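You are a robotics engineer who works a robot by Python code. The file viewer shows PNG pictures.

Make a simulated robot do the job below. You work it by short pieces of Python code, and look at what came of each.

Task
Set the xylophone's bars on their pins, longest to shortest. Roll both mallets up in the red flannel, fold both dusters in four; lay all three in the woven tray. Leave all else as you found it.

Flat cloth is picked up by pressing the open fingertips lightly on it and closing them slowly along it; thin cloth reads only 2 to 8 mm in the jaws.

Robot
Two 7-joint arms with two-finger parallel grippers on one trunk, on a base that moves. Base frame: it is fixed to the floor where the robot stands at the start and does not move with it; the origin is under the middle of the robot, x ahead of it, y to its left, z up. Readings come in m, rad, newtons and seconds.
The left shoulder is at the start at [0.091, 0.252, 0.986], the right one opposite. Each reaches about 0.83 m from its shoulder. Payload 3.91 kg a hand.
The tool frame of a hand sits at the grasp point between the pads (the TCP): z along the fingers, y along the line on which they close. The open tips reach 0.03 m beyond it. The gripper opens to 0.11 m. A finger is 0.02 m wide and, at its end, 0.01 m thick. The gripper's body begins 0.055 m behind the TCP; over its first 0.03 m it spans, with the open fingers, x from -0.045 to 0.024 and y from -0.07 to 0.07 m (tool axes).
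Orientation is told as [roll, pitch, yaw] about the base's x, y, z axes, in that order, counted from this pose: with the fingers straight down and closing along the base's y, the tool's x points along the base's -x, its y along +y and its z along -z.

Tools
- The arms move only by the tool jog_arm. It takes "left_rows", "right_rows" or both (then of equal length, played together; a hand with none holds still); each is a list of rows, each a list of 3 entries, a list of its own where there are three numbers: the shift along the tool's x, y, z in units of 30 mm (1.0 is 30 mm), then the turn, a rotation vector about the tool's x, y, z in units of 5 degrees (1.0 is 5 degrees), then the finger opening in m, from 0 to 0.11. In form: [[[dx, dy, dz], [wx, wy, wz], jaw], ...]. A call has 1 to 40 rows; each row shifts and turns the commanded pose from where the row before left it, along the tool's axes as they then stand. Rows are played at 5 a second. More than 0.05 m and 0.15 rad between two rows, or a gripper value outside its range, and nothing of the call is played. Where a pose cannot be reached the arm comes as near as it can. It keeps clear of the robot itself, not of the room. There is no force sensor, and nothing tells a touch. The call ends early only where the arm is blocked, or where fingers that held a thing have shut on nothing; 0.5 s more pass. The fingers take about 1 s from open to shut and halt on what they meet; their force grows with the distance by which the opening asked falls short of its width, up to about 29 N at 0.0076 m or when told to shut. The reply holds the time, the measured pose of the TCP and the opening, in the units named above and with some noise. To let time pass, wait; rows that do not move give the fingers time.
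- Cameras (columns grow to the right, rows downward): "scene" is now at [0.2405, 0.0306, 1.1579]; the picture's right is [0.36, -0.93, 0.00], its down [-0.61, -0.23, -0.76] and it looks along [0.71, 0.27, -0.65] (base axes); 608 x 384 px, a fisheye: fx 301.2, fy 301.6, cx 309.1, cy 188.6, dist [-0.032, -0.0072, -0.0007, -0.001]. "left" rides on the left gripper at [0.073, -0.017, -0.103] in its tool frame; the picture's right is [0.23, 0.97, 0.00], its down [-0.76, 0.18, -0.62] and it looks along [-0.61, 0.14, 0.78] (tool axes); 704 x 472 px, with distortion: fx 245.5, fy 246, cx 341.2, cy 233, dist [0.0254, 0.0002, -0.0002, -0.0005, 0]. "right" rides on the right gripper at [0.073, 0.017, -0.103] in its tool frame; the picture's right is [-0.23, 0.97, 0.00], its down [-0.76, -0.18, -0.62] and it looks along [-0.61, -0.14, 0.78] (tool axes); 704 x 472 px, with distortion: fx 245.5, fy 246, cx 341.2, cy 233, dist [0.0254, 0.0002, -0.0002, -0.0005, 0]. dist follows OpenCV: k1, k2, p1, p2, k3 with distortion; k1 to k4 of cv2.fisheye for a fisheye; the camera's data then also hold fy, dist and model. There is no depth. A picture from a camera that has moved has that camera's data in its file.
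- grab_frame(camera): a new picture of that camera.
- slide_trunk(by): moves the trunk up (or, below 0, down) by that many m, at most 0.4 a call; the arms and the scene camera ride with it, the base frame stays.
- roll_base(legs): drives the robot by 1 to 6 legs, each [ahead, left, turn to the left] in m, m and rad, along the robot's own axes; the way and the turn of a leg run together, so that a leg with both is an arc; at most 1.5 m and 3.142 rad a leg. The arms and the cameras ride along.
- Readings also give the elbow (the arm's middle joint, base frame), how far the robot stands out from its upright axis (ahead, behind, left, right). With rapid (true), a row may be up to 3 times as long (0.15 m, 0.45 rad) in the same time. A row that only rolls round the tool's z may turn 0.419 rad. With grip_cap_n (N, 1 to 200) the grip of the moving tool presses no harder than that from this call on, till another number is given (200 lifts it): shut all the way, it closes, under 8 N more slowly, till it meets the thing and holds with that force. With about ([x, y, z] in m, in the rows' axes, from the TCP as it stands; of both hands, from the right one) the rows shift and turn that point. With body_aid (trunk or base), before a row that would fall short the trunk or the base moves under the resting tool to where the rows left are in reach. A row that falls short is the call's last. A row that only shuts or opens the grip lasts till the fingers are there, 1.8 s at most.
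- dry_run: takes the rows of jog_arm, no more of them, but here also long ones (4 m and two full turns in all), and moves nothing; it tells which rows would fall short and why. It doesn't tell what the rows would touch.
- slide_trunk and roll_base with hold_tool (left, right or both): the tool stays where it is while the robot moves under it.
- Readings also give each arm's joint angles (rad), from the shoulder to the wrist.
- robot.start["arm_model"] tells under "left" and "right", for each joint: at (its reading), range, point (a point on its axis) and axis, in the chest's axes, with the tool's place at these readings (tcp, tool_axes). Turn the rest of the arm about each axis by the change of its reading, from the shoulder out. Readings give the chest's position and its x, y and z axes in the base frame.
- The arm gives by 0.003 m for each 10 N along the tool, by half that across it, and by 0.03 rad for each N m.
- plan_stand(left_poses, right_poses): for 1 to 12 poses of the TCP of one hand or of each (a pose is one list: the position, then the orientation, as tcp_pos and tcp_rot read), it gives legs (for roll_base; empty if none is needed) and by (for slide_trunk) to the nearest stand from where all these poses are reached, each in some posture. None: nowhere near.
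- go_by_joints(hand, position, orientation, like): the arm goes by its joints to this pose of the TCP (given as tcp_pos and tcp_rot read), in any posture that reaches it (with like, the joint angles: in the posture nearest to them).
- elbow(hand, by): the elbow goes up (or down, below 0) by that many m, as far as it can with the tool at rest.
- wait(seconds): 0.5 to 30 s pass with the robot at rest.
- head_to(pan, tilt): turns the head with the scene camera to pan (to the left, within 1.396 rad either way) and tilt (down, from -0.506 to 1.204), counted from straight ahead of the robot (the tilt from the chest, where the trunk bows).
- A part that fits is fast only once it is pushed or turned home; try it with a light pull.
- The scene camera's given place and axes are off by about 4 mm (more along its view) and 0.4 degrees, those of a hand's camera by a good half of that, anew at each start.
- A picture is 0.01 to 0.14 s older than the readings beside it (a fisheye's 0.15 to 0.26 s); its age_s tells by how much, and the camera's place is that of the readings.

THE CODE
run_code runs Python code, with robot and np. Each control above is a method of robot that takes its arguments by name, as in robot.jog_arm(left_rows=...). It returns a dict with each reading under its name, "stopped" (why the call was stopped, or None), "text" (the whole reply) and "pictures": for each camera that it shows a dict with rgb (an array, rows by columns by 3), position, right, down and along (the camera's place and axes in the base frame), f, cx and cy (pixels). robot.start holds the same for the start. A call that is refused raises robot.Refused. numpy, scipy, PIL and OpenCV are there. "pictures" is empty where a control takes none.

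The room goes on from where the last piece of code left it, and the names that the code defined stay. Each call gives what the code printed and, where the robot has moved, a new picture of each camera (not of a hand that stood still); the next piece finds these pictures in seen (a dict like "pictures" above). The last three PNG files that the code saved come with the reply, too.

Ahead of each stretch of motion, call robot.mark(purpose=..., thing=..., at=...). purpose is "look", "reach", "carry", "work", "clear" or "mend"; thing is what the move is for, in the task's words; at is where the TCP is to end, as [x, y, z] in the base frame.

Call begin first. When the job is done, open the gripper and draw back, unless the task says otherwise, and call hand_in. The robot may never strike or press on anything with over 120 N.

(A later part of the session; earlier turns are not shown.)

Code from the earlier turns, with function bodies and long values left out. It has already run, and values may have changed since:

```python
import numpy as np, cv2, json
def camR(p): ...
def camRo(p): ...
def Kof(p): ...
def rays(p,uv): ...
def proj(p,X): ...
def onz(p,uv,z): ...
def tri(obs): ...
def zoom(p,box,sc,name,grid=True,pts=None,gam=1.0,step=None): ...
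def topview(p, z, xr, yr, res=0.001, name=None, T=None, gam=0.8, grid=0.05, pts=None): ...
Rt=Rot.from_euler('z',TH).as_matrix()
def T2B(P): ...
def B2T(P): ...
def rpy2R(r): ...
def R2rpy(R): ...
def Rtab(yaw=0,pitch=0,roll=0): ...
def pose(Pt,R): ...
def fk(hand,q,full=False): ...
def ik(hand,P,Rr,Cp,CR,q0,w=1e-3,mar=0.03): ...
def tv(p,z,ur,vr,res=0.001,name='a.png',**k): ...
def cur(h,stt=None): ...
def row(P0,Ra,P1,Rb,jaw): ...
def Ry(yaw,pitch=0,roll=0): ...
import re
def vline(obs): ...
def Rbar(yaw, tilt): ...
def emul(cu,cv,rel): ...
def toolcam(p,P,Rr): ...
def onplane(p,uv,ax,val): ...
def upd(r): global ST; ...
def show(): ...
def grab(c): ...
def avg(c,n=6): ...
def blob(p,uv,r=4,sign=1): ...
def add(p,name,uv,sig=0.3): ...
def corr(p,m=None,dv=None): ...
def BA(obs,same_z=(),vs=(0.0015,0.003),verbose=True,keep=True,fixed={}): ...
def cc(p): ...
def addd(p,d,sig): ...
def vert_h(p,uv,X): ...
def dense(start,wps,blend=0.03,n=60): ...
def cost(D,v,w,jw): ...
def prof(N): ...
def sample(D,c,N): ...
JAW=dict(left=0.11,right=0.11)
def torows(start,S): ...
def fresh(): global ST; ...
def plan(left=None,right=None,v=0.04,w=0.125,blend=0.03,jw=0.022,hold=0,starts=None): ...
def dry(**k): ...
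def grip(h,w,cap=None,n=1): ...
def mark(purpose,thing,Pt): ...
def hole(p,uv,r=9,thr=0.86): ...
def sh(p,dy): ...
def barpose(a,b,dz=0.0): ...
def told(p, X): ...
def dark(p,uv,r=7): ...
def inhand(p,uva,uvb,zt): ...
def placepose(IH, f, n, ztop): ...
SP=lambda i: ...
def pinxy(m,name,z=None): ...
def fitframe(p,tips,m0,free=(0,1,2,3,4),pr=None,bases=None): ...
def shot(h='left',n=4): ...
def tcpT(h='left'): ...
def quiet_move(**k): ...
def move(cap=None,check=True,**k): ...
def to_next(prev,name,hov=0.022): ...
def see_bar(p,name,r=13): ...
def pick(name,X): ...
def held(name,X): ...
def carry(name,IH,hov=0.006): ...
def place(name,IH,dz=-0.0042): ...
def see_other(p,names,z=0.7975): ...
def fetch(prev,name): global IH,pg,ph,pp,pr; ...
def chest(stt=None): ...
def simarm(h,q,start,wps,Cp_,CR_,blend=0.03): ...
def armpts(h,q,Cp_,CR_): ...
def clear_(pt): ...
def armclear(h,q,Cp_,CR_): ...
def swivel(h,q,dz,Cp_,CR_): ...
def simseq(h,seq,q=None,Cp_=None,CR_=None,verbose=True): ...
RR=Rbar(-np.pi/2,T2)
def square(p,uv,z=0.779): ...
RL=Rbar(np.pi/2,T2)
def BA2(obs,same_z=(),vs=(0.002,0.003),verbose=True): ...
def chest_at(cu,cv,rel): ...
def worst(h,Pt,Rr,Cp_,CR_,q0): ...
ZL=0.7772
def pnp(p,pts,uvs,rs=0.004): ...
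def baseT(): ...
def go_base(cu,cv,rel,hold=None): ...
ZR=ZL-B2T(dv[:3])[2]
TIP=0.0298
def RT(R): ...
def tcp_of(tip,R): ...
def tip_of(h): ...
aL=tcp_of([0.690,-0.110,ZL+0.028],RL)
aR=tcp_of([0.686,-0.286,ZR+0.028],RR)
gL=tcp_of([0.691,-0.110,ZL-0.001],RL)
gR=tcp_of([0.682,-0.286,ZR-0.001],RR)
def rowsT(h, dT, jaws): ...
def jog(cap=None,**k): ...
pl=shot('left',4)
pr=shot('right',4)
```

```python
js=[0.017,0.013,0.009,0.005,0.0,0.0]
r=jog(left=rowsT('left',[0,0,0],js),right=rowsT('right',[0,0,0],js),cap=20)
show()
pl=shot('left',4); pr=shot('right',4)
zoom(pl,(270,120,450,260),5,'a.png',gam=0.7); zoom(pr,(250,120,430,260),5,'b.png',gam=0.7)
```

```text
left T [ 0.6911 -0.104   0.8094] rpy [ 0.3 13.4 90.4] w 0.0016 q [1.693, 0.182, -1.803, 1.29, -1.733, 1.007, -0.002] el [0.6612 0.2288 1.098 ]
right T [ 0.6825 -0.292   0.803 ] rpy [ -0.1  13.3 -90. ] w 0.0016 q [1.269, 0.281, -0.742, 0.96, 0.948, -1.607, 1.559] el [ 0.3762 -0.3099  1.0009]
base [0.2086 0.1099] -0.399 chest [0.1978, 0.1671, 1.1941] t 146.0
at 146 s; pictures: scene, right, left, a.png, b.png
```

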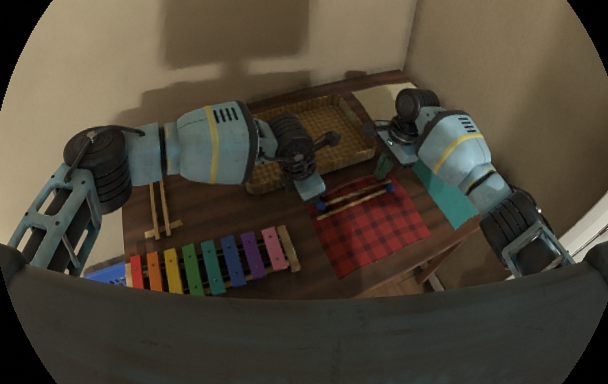

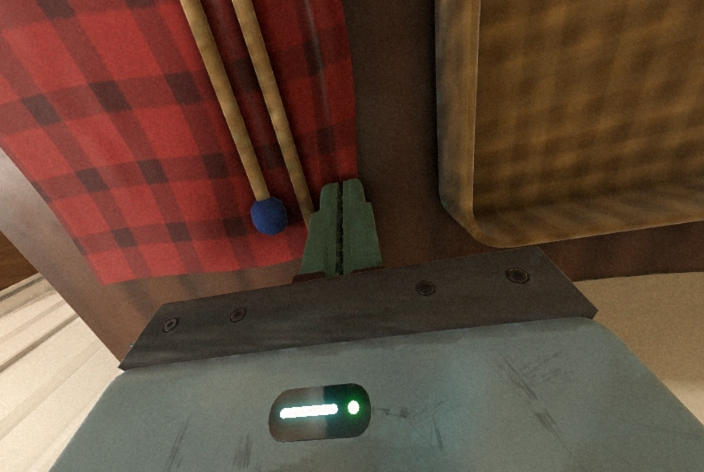

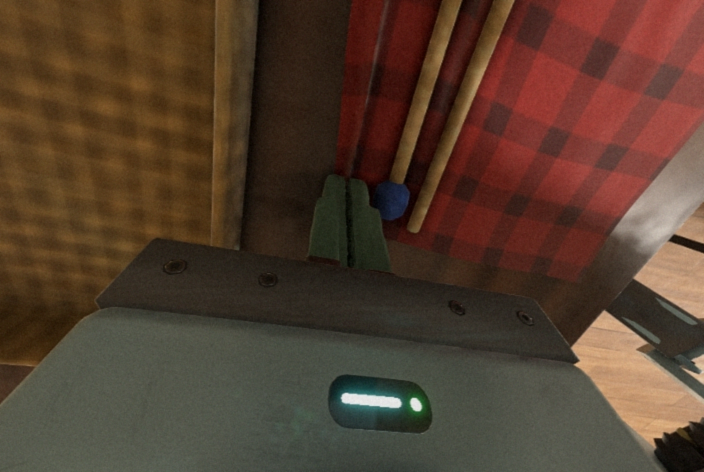

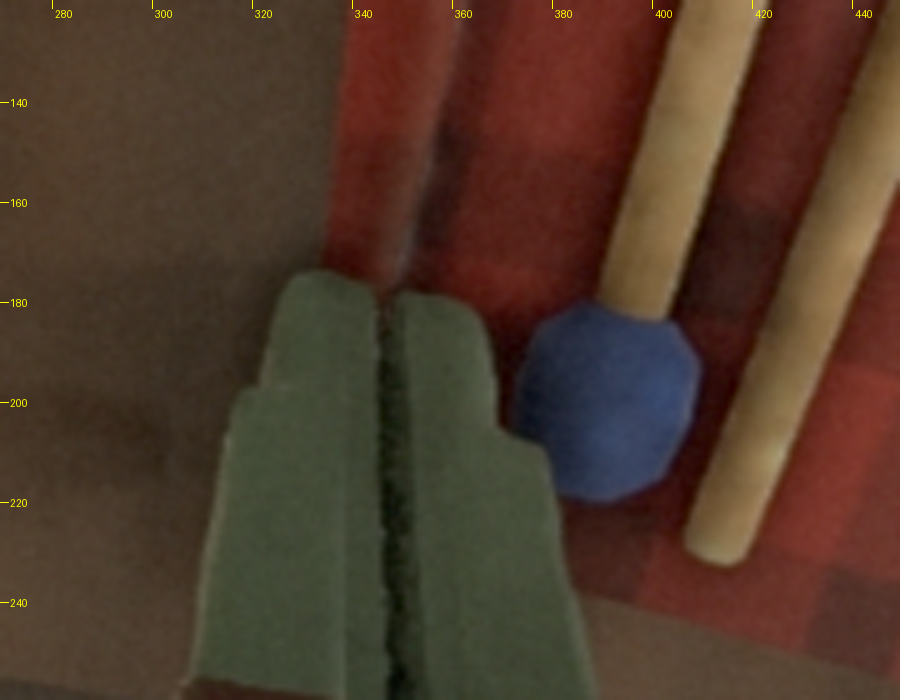

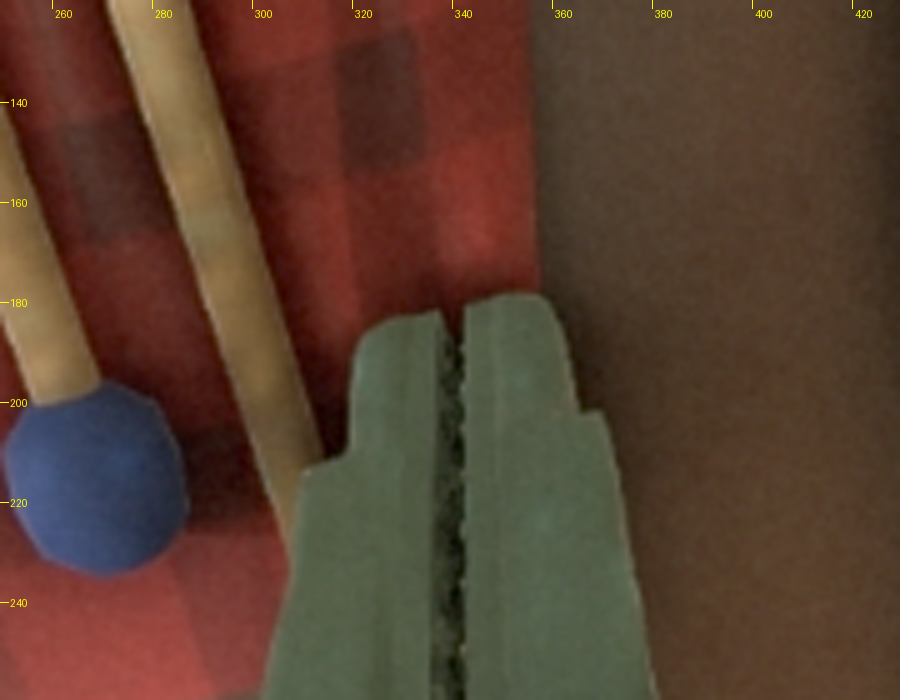

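```python
CMD={'left':(T2B(gL+[0,0,0.002]),RL),'right':(T2B(gR+[0,0,0.002]),RR)}
def mv(left=None,right=None,**k):
    st={}
    for h,wp in (('left',left),('right',right)):
        if wp and CMD.get(h) is not None and np.linalg.norm(CMD[h][0]-cur(h)[0])<0.008: st[h]=CMD[h]
    r=move(left=left,right=right,starts=st or None,**k)
    for h,wp in (('left',left),('right',right)):
        if wp:
            P=[x[0] for x in wp if x[0] is not None]; Rs=[x[1] for x in wp if len(x)>1 and x[1] is not None]
            o=st.get(h) or cur(h)
            CMD[h]=None if r.get('stopped') else (T2B(P[-1]) if P else o[0], Rs[-1] if Rs else o[1])
    return r
CL,CR=0.8093,0.8031   # TCP z at contact (13 deg tilt)
arc=[(0.688,0.020),(0.672,0.034),(0.645,0.036),(0.622,0.027)]
L=[(np.array([u,-0.1035,CL+z]),RL,0.0) for u,z in arc]
Rr_=[(np.array([u-0.008,-0.2925,CR+z]),RR,0.0) for u,z in arc]
mark('work','red flannel',Rr_[-1][0])
mv(left=L,right=Rr_,v=0.012,blend=0.012)
show()
pl=shot('left',4); pr=shot('right',4)
zoom(pl,(200,0,520,280),3,'a.png',gam=0.7); zoom(pr,(180,0,500,280),3,'b.png',gam=0.7)
s=avg('scene',3); zoom(s,(280,150,450,295),6,'c.png',gam=0.8)
```

```text
left T [ 0.6222 -0.1039  0.8366] rpy [ 0.3 13.2 90.4] w 0.0016 q [1.759, 0.188, -1.836, 1.557, -1.817, 1.047, 0.281] el [0.6669 0.2304 1.117 ]
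right T [ 0.6143 -0.2924  0.8302] rpy [ -0.1  13.  -90.2] w 0.0013 q [1.101, 0.468, -0.67, 1.414, 0.993, -1.747, 1.726] el [ 0.309  -0.3479  0.9739]
base [0.2086 0.1099] -0.399 chest [0.1986, 0.1667, 1.1936] t 148.3
at 148 s; pictures: scene, right, left, a.png, b.png, c.png
```

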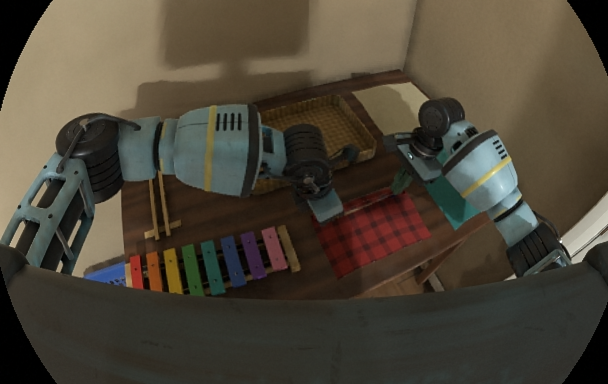

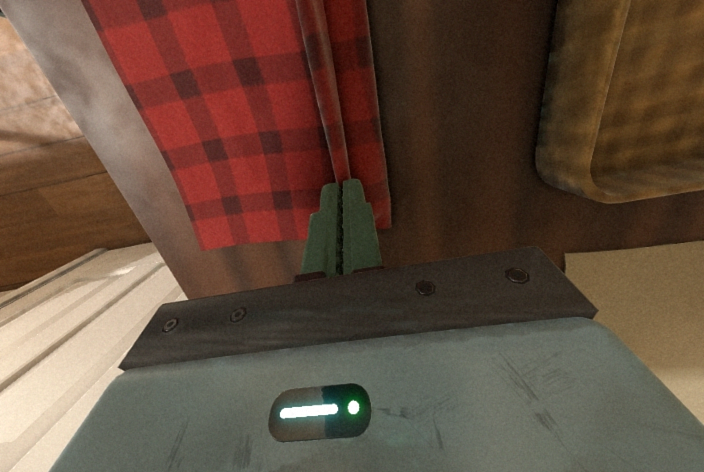

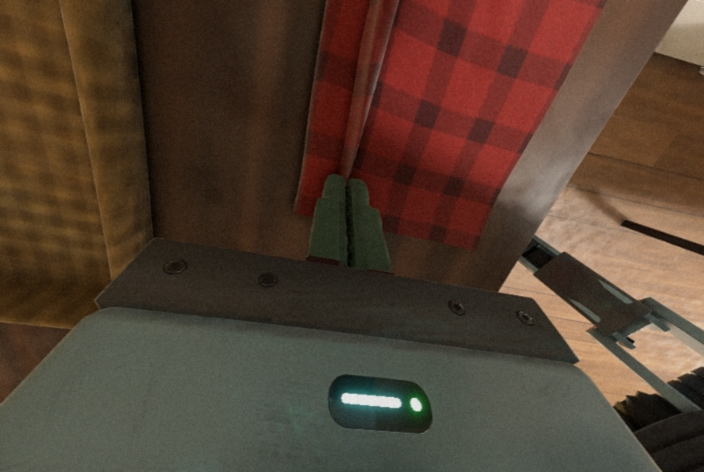

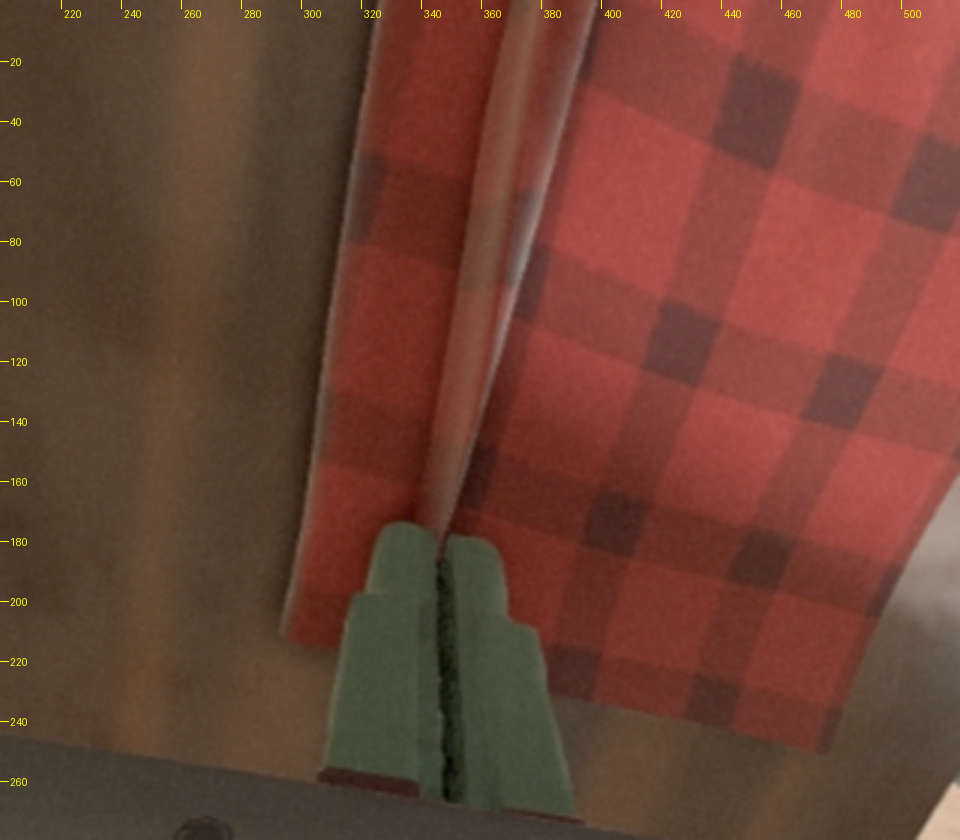

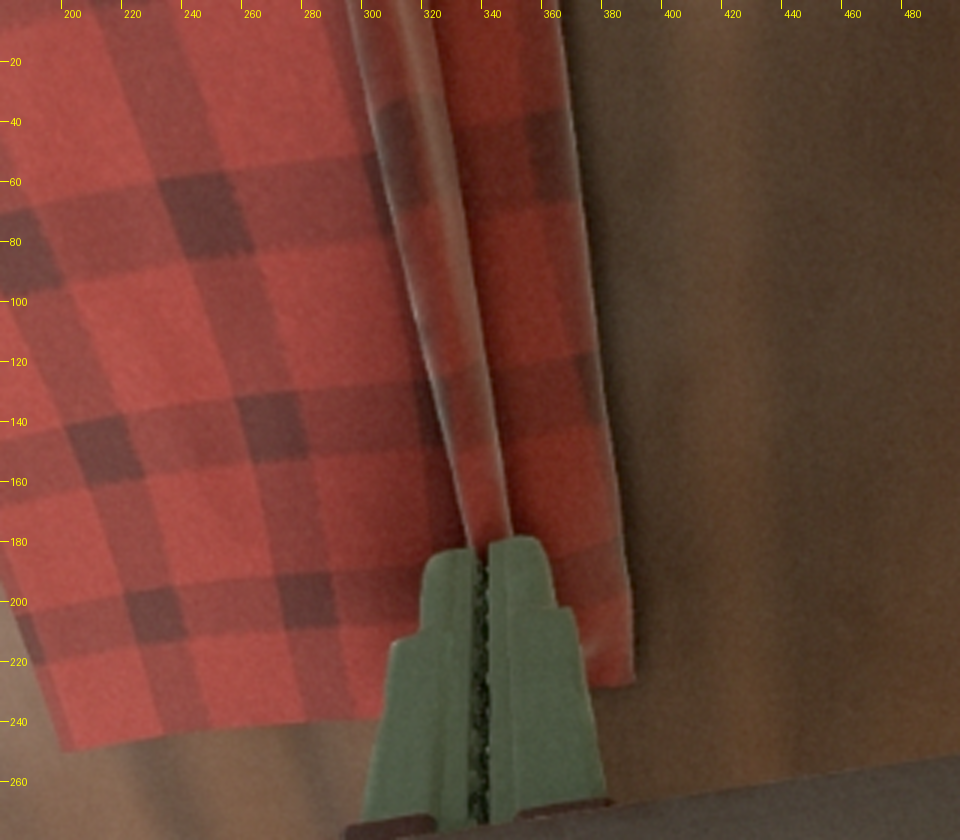

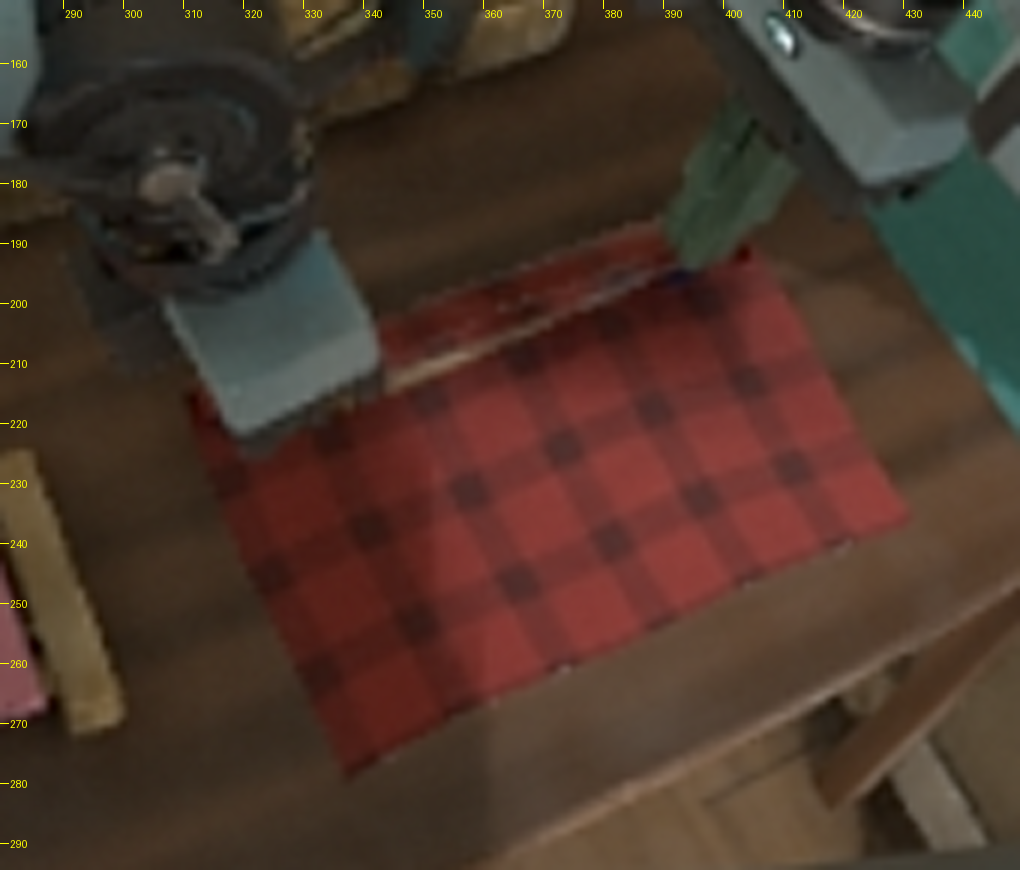

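```python
L=[(np.array([0.610,-0.1035,CL+0.023]),RL,0.0),(np.array([0.602,-0.1035,CL+0.012]),RL,0.0)]
Rr_=[(np.array([0.601,-0.2925,CR+0.024]),RR,0.0),(np.array([0.592,-0.2925,CR+0.013]),RR,0.0)]
mark('work','red flannel',Rr_[-1][0])
mv(left=L,right=Rr_,v=0.012,blend=0.006)
show()
pl=shot('left',4); pr=shot('right',4)
zoom(pl,(200,0,520,280),3,'a.png',gam=0.7); zoom(pr,(180,0,500,280),3,'b.png',gam=0.7)
s=avg('scene',3); zoom(s,(280,150,450,295),6,'c.png',gam=0.8)
```

```text
left T [ 0.6028 -0.1039  0.8216] rpy [ 0.4 13.2 90.4] w 0.0016 q [1.728, 0.171, -1.859, 1.58, -1.869, 1.035, 0.342] el [0.6633 0.225  1.1079]
right T [ 0.5922 -0.2921  0.8161] rpy [ -0.1  13.  -90.2] w 0.0013 q [1.04, 0.518, -0.679, 1.485, 1.009, -1.717, 1.744] el [ 0.2871 -0.3545  0.967 ]
base [0.2086 0.1099] -0.399 chest [0.1982, 0.1666, 1.1944] t 149.8
at 150 s; pictures: scene, right, left, a.png, b.png, c.png
```

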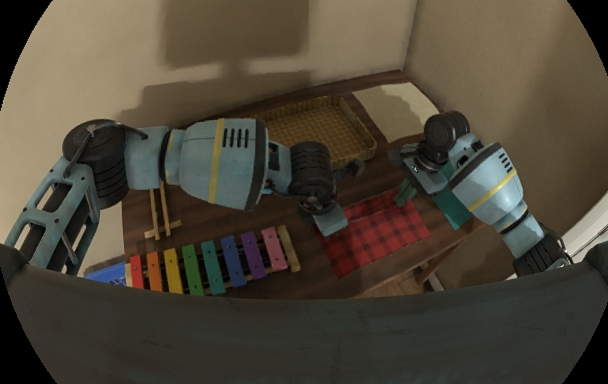

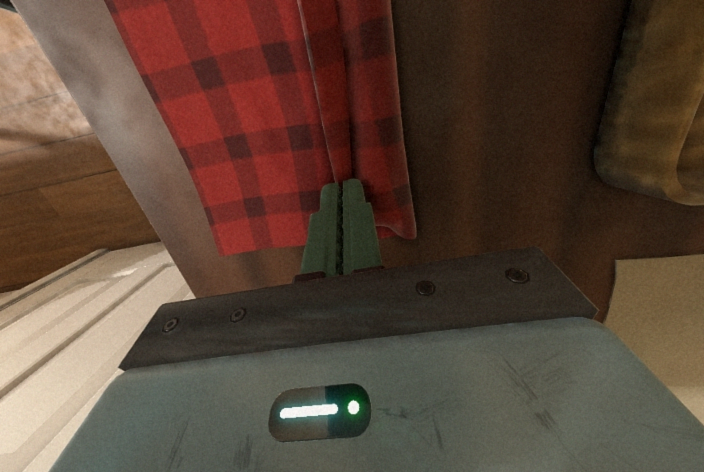

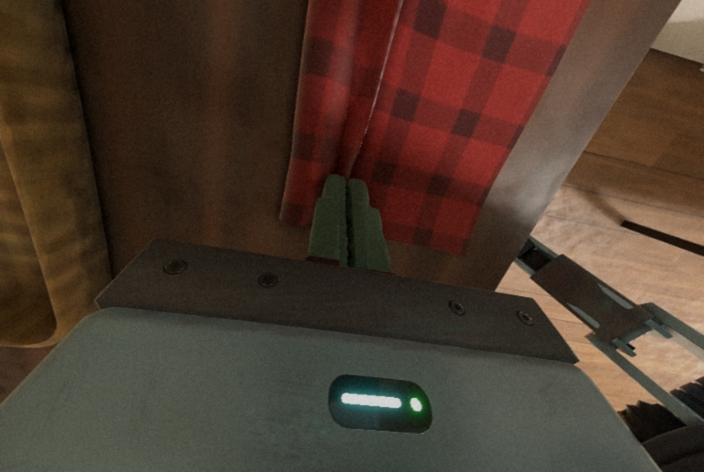

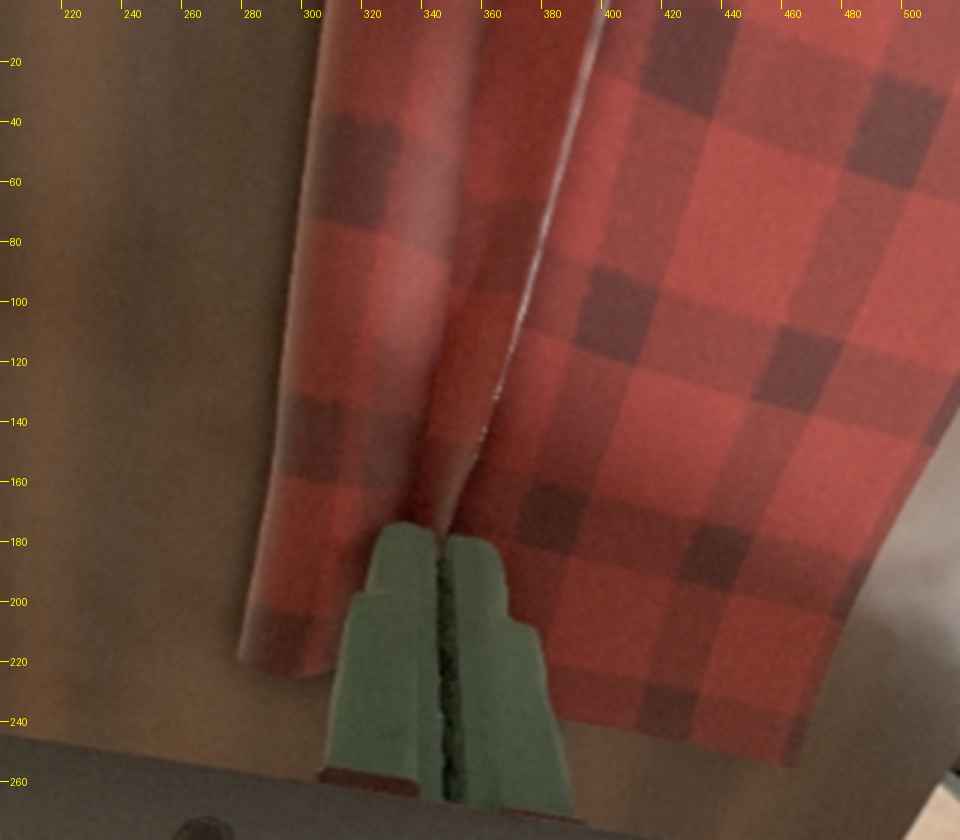

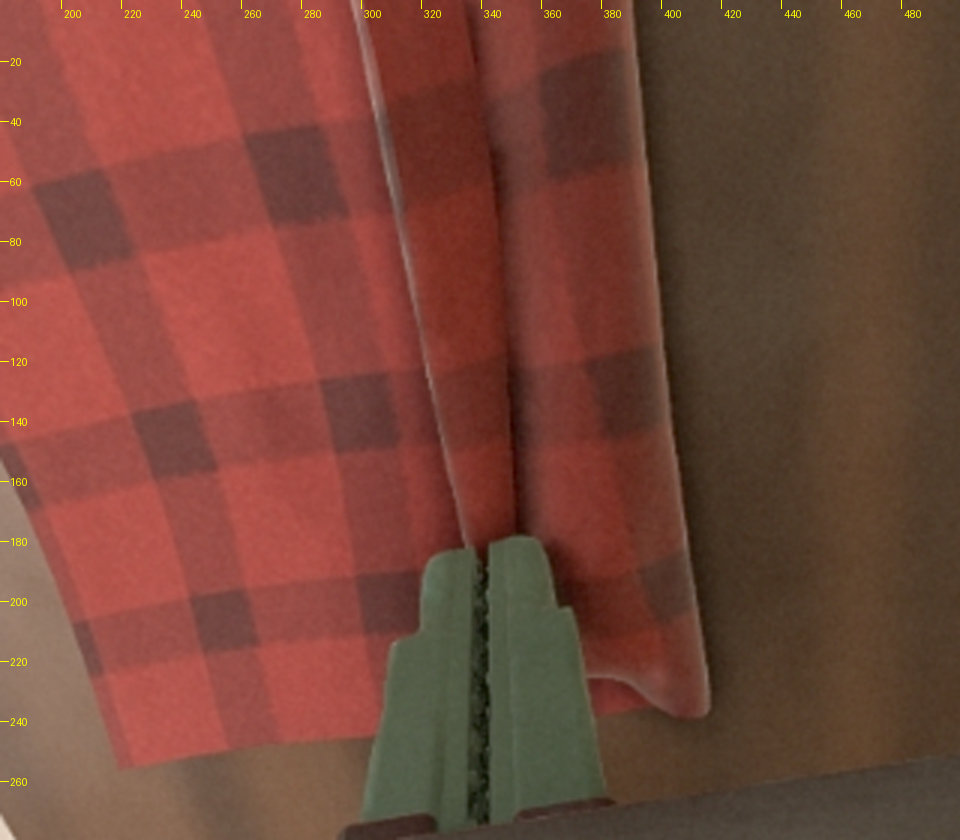

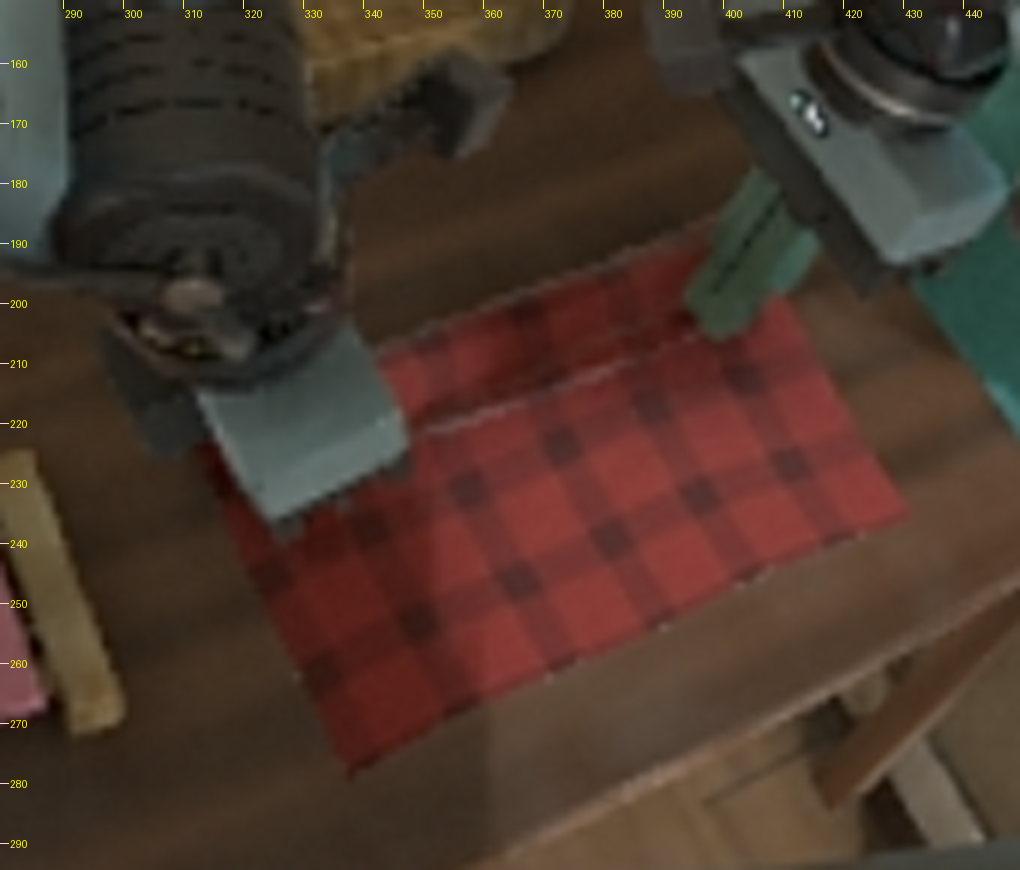

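```python
show()
mark('clear','red flannel',[0.57,-0.2925,CR+0.035])
mv(left=[(np.array([0.597,-0.1035,CL+0.012]),RL,0.014)],right=[(np.array([0.587,-0.2925,CR+0.013]),RR,0.014)],v=0.012,jw=0.007,hold=2)
mv(left=[(np.array([0.592,-0.1035,CL+0.034]),RL,0.016),(np.array([0.56,-0.1035,CL+0.038]),RL,0.026)],right=[(np.array([0.582,-0.2925,CR+0.035]),RR,0.016),(np.array([0.552,-0.2925,CR+0.038]),RR,0.026)],v=0.02,blend=0.01)
show()
pl=shot('left',4); pr=shot('right',4)
_=tv(corr(pl),ZL,(0.48,0.68),(-0.22,-0.04),0.0002,'a.png',gam=0.7)
_=tv(corr(pr),ZR,(0.48,0.68),(-0.35,-0.17),0.0002,'b.png',gam=0.7)
s=avg('scene',3); zoom(s,(280,150,450,295),6,'c.png',gam=0.8)
```

```text
left T [ 0.6028 -0.1039  0.8216] rpy [ 0.4 13.2 90.4] w 0.0016 q [1.728, 0.171, -1.859, 1.58, -1.869, 1.035, 0.342] el [0.6633 0.225  1.1079]
right T [ 0.5922 -0.2921  0.8161] rpy [ -0.1  13.  -90.2] w 0.0013 q [1.04, 0.518, -0.679, 1.485, 1.009, -1.717, 1.744] el [ 0.2871 -0.3545  0.967 ]
base [0.2086 0.1099] -0.399 chest [0.1982, 0.1666, 1.1944] t 149.8
left T [ 0.5604 -0.1037  0.8474] rpy [ 0.4 13.3 90.4] w 0.0246 q [1.759, 0.152, -1.84, 1.717, -1.908, 1.1, 0.494] el [0.6628 0.2178 1.118 ]
right T [ 0.5525 -0.2916  0.8415] rpy [  0.1  12.9 -90.2] w 0.0243 q [0.963, 0.616, -0.621, 1.698, 1.058, -1.78, 1.826] el [ 0.2515 -0.3719  0.967 ]
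base [0.2086 0.1099] -0.399 chest [0.1984, 0.1666, 1.1942] t 153.0
at 153 s; pictures: scene, right, left, a.png, b.png, c.png
```

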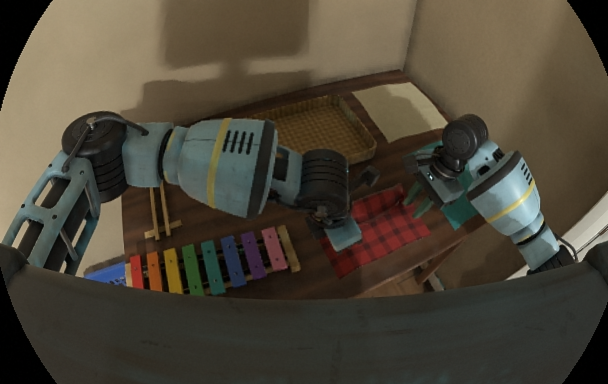

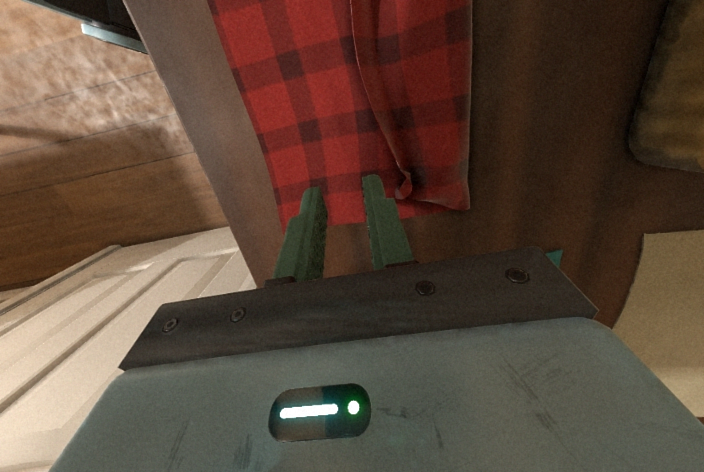

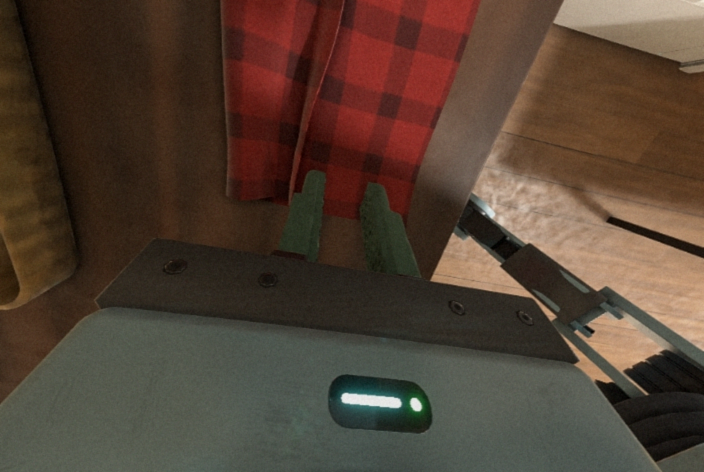

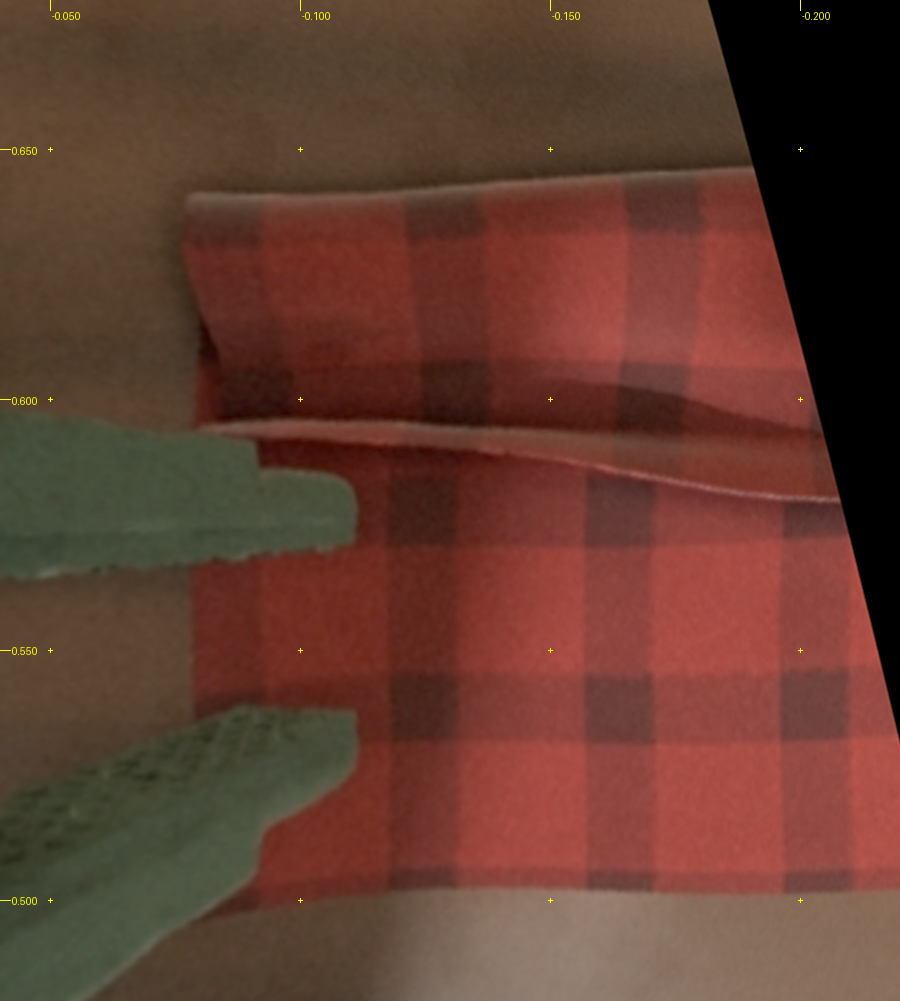

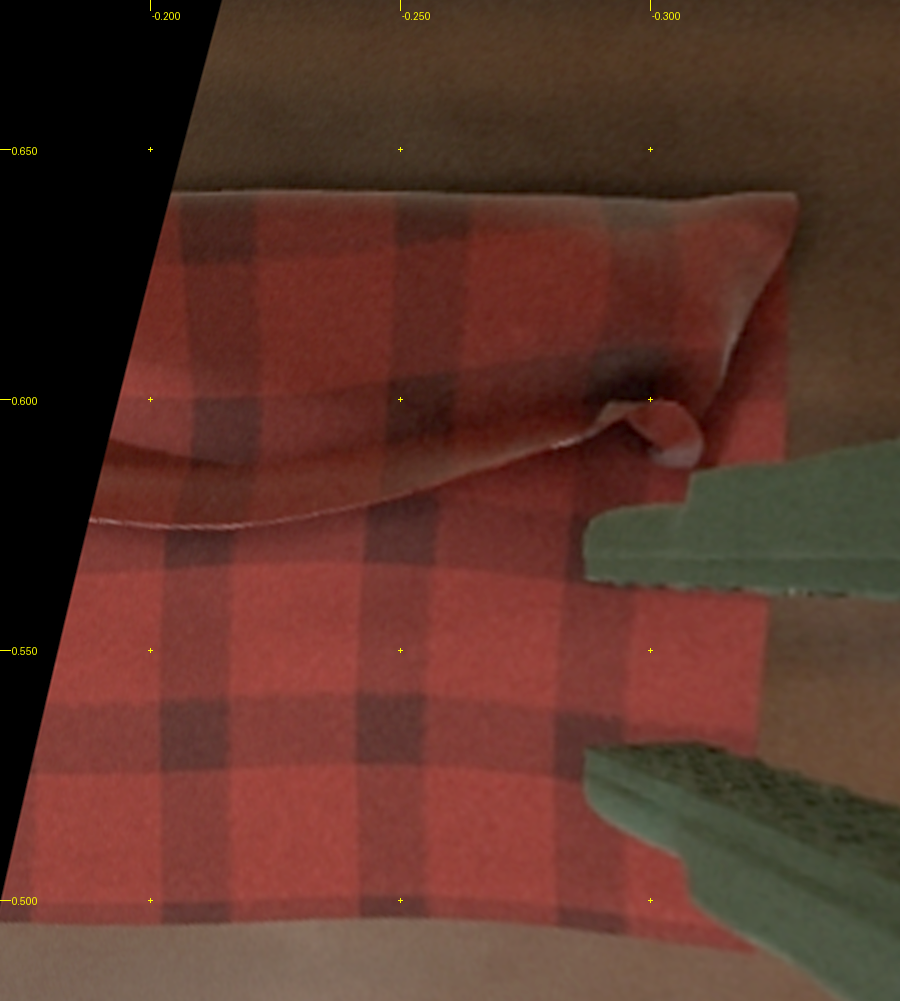

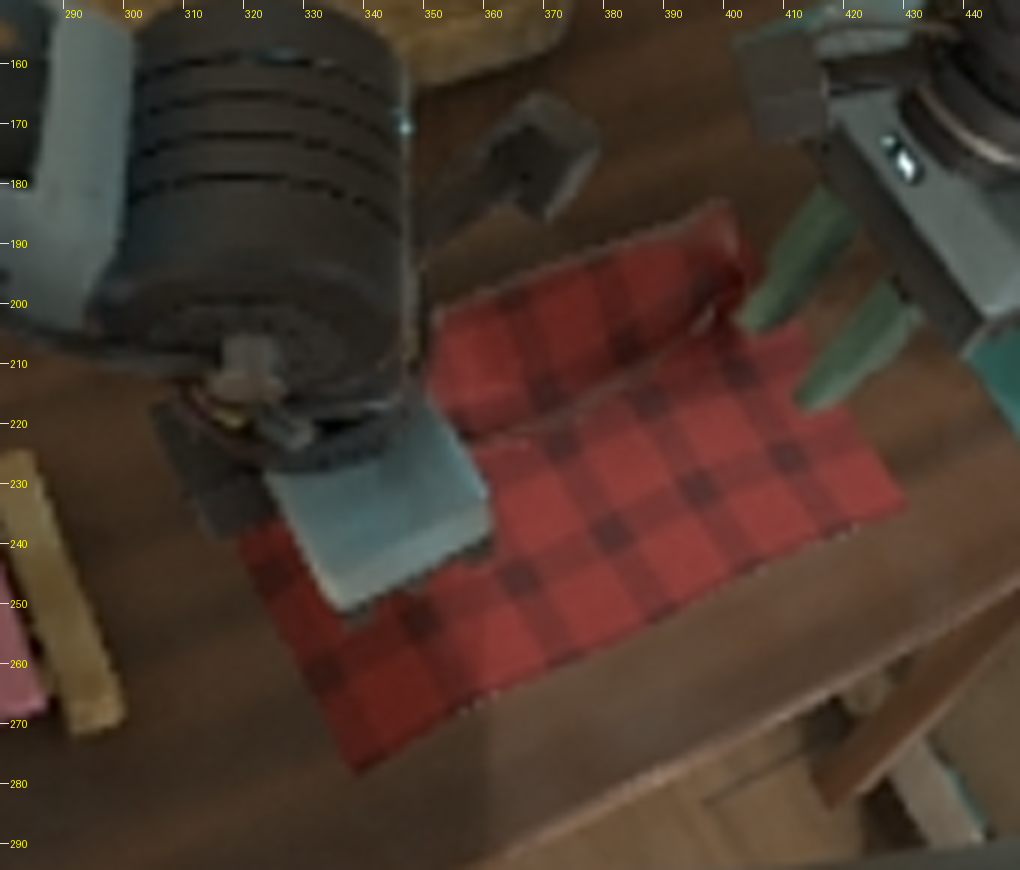

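```python
show()
pl=shot('left',6); pr=shot('right',6)
zoom(pl,(200,0,400,230),4.5,'a.png',gam=0.65); zoom(pr,(320,0,500,230),4.5,'b.png',gam=0.65)
s=avg('scene',10); zoom(s,(330,170,420,240),11,'c.png',gam=0.7)
PL0,PR0,S0=pl,pr,s
print(B2T(corr(pl)['position']),B2T(corr(pr)['position']),B2T(s['position']))
```

```text
left T [ 0.5604 -0.1037  0.8474] rpy [ 0.4 13.3 90.4] w 0.0246 q [1.759, 0.152, -1.84, 1.717, -1.908, 1.1, 0.494] el [0.6628 0.2178 1.118 ]
right T [ 0.5525 -0.2916  0.8415] rpy [  0.1  12.9 -90.2] w 0.0243 q [0.963, 0.616, -0.621, 1.698, 1.058, -1.78, 1.826] el [ 0.2515 -0.3719  0.967 ]
base [0.2086 0.1099] -0.399 chest [0.1984, 0.1666, 1.1942] t 153.0
[ 0.5793 -0.1496  0.9631] [ 0.5674 -0.2426  0.9564] [0.359  0.0497 1.3535]
at 153 s; pictures: a.png, b.png, c.png
```

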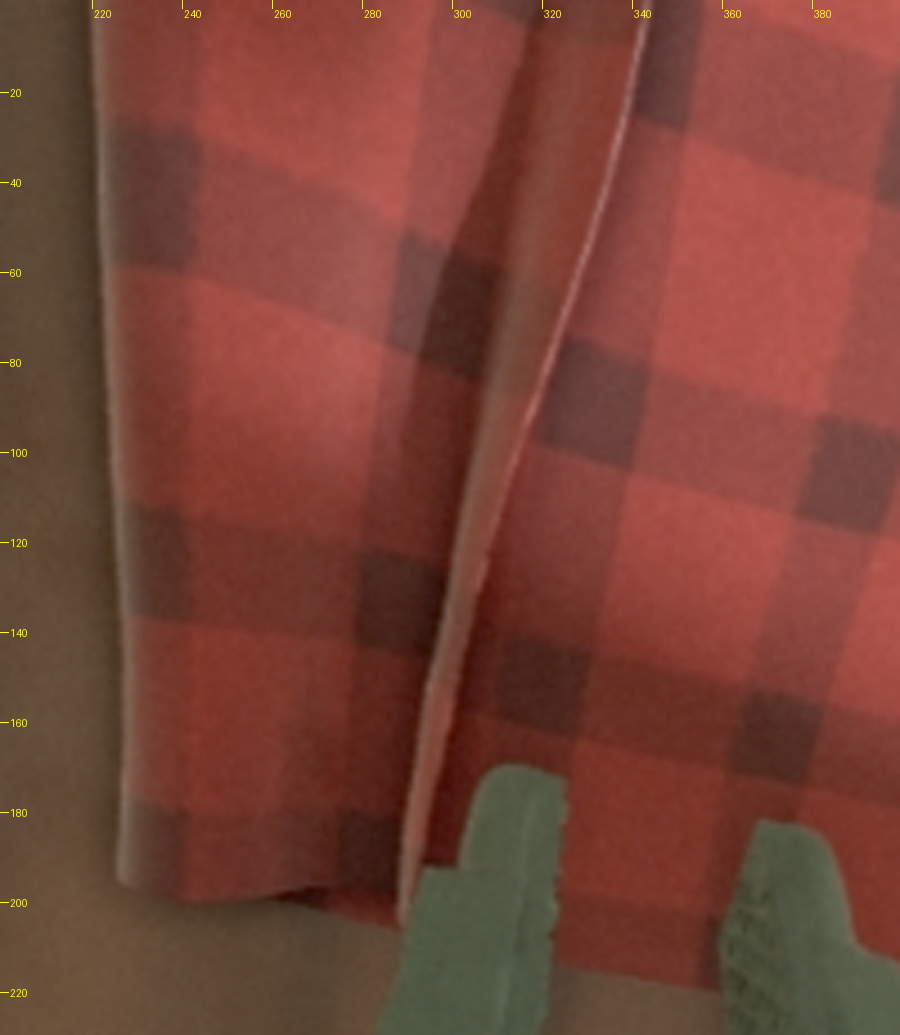

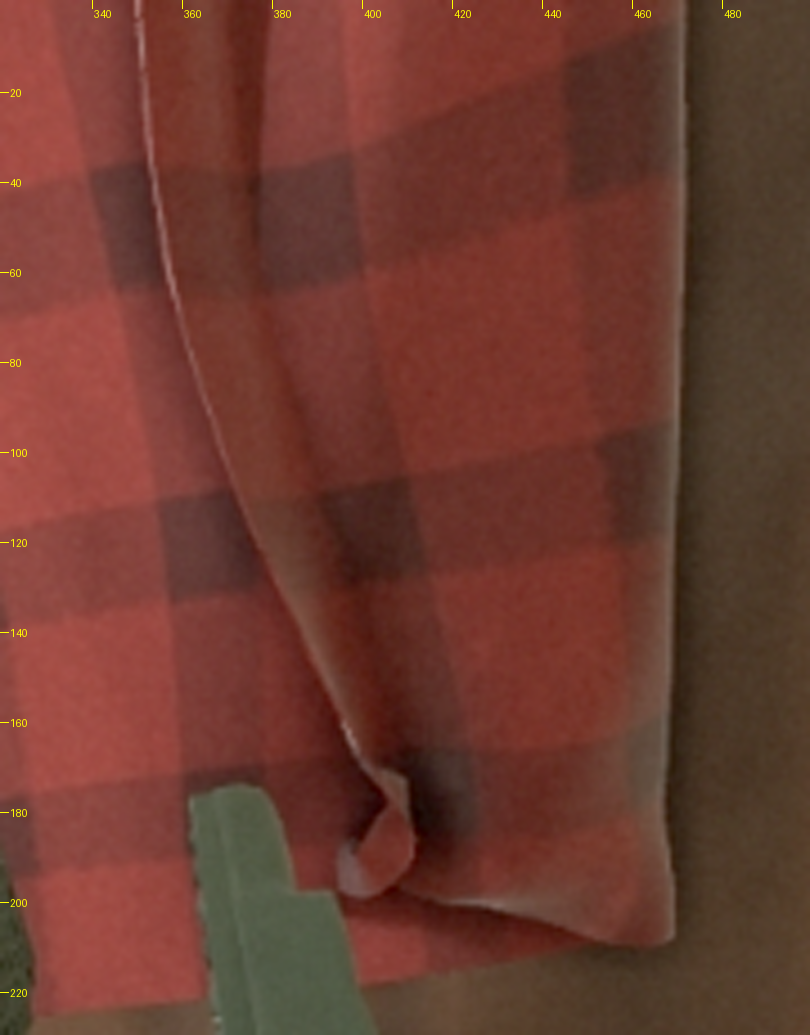

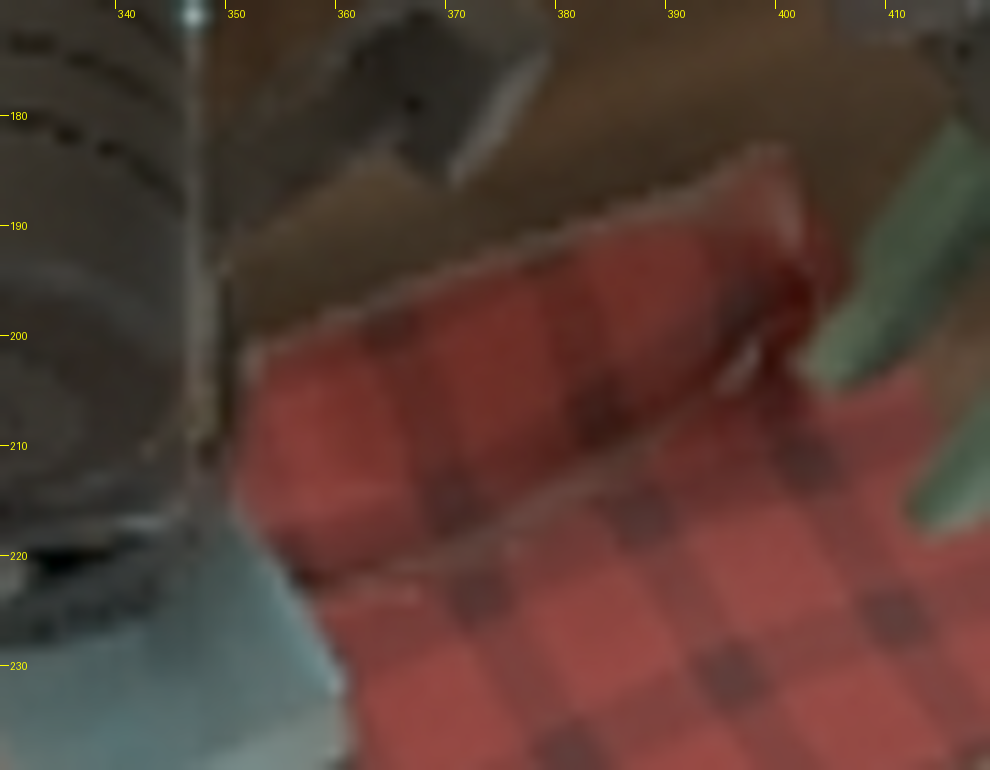

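```python
def TP(h,u,v,z,R=None):
    # TCP for a fingertip at (u,v), z above the cloth on the table (0 = touching)
    R=(RL if h=='left' else RR) if R is None else R
    z0=(CL if h=='left' else CR)-TIP*np.cos(np.radians(13))
    return tcp_of([u,v,z0+z],R)
print(TP('left',0.592,-0.118,0),TP('right',0.585,-0.268,0))
mark('mend','red flannel',TP('right',0.585,-0.268,0.03))
mv(left=[(TP('left',0.592,-0.118,0.032),RL,0.02)],right=[(TP('right',0.585,-0.268,0.032),RR,0.02)],v=0.02)
show()
pl=shot('left',6); pr=shot('right',6)
zoom(pl,(250,0,450,230),4.5,'a.png',gam=0.65); zoom(pr,(250,0,450,230),4.5,'b.png',gam=0.65)
PL1,PR1=pl,pr
```

```text
[ 0.592  -0.1113  0.8093] [ 0.585  -0.2747  0.8031]
left T [ 0.5923 -0.1115  0.8414] rpy [ 0.4 13.2 90.4] w 0.0205 q [1.749, 0.155, -1.827, 1.607, -1.861, 1.079, 0.374] el [0.6623 0.2191 1.1149]
right T [ 0.5855 -0.2742  0.8356] rpy [  0.1  13.  -90.2] w 0.0202 q [1.028, 0.518, -0.665, 1.587, 1.012, -1.77, 1.819] el [ 0.2841 -0.3539  0.965 ]
base [0.2086 0.1099] -0.399 chest [0.1982, 0.1665, 1.1943] t 154.3
at 154 s; pictures: scene, right, left, a.png, b.png
```

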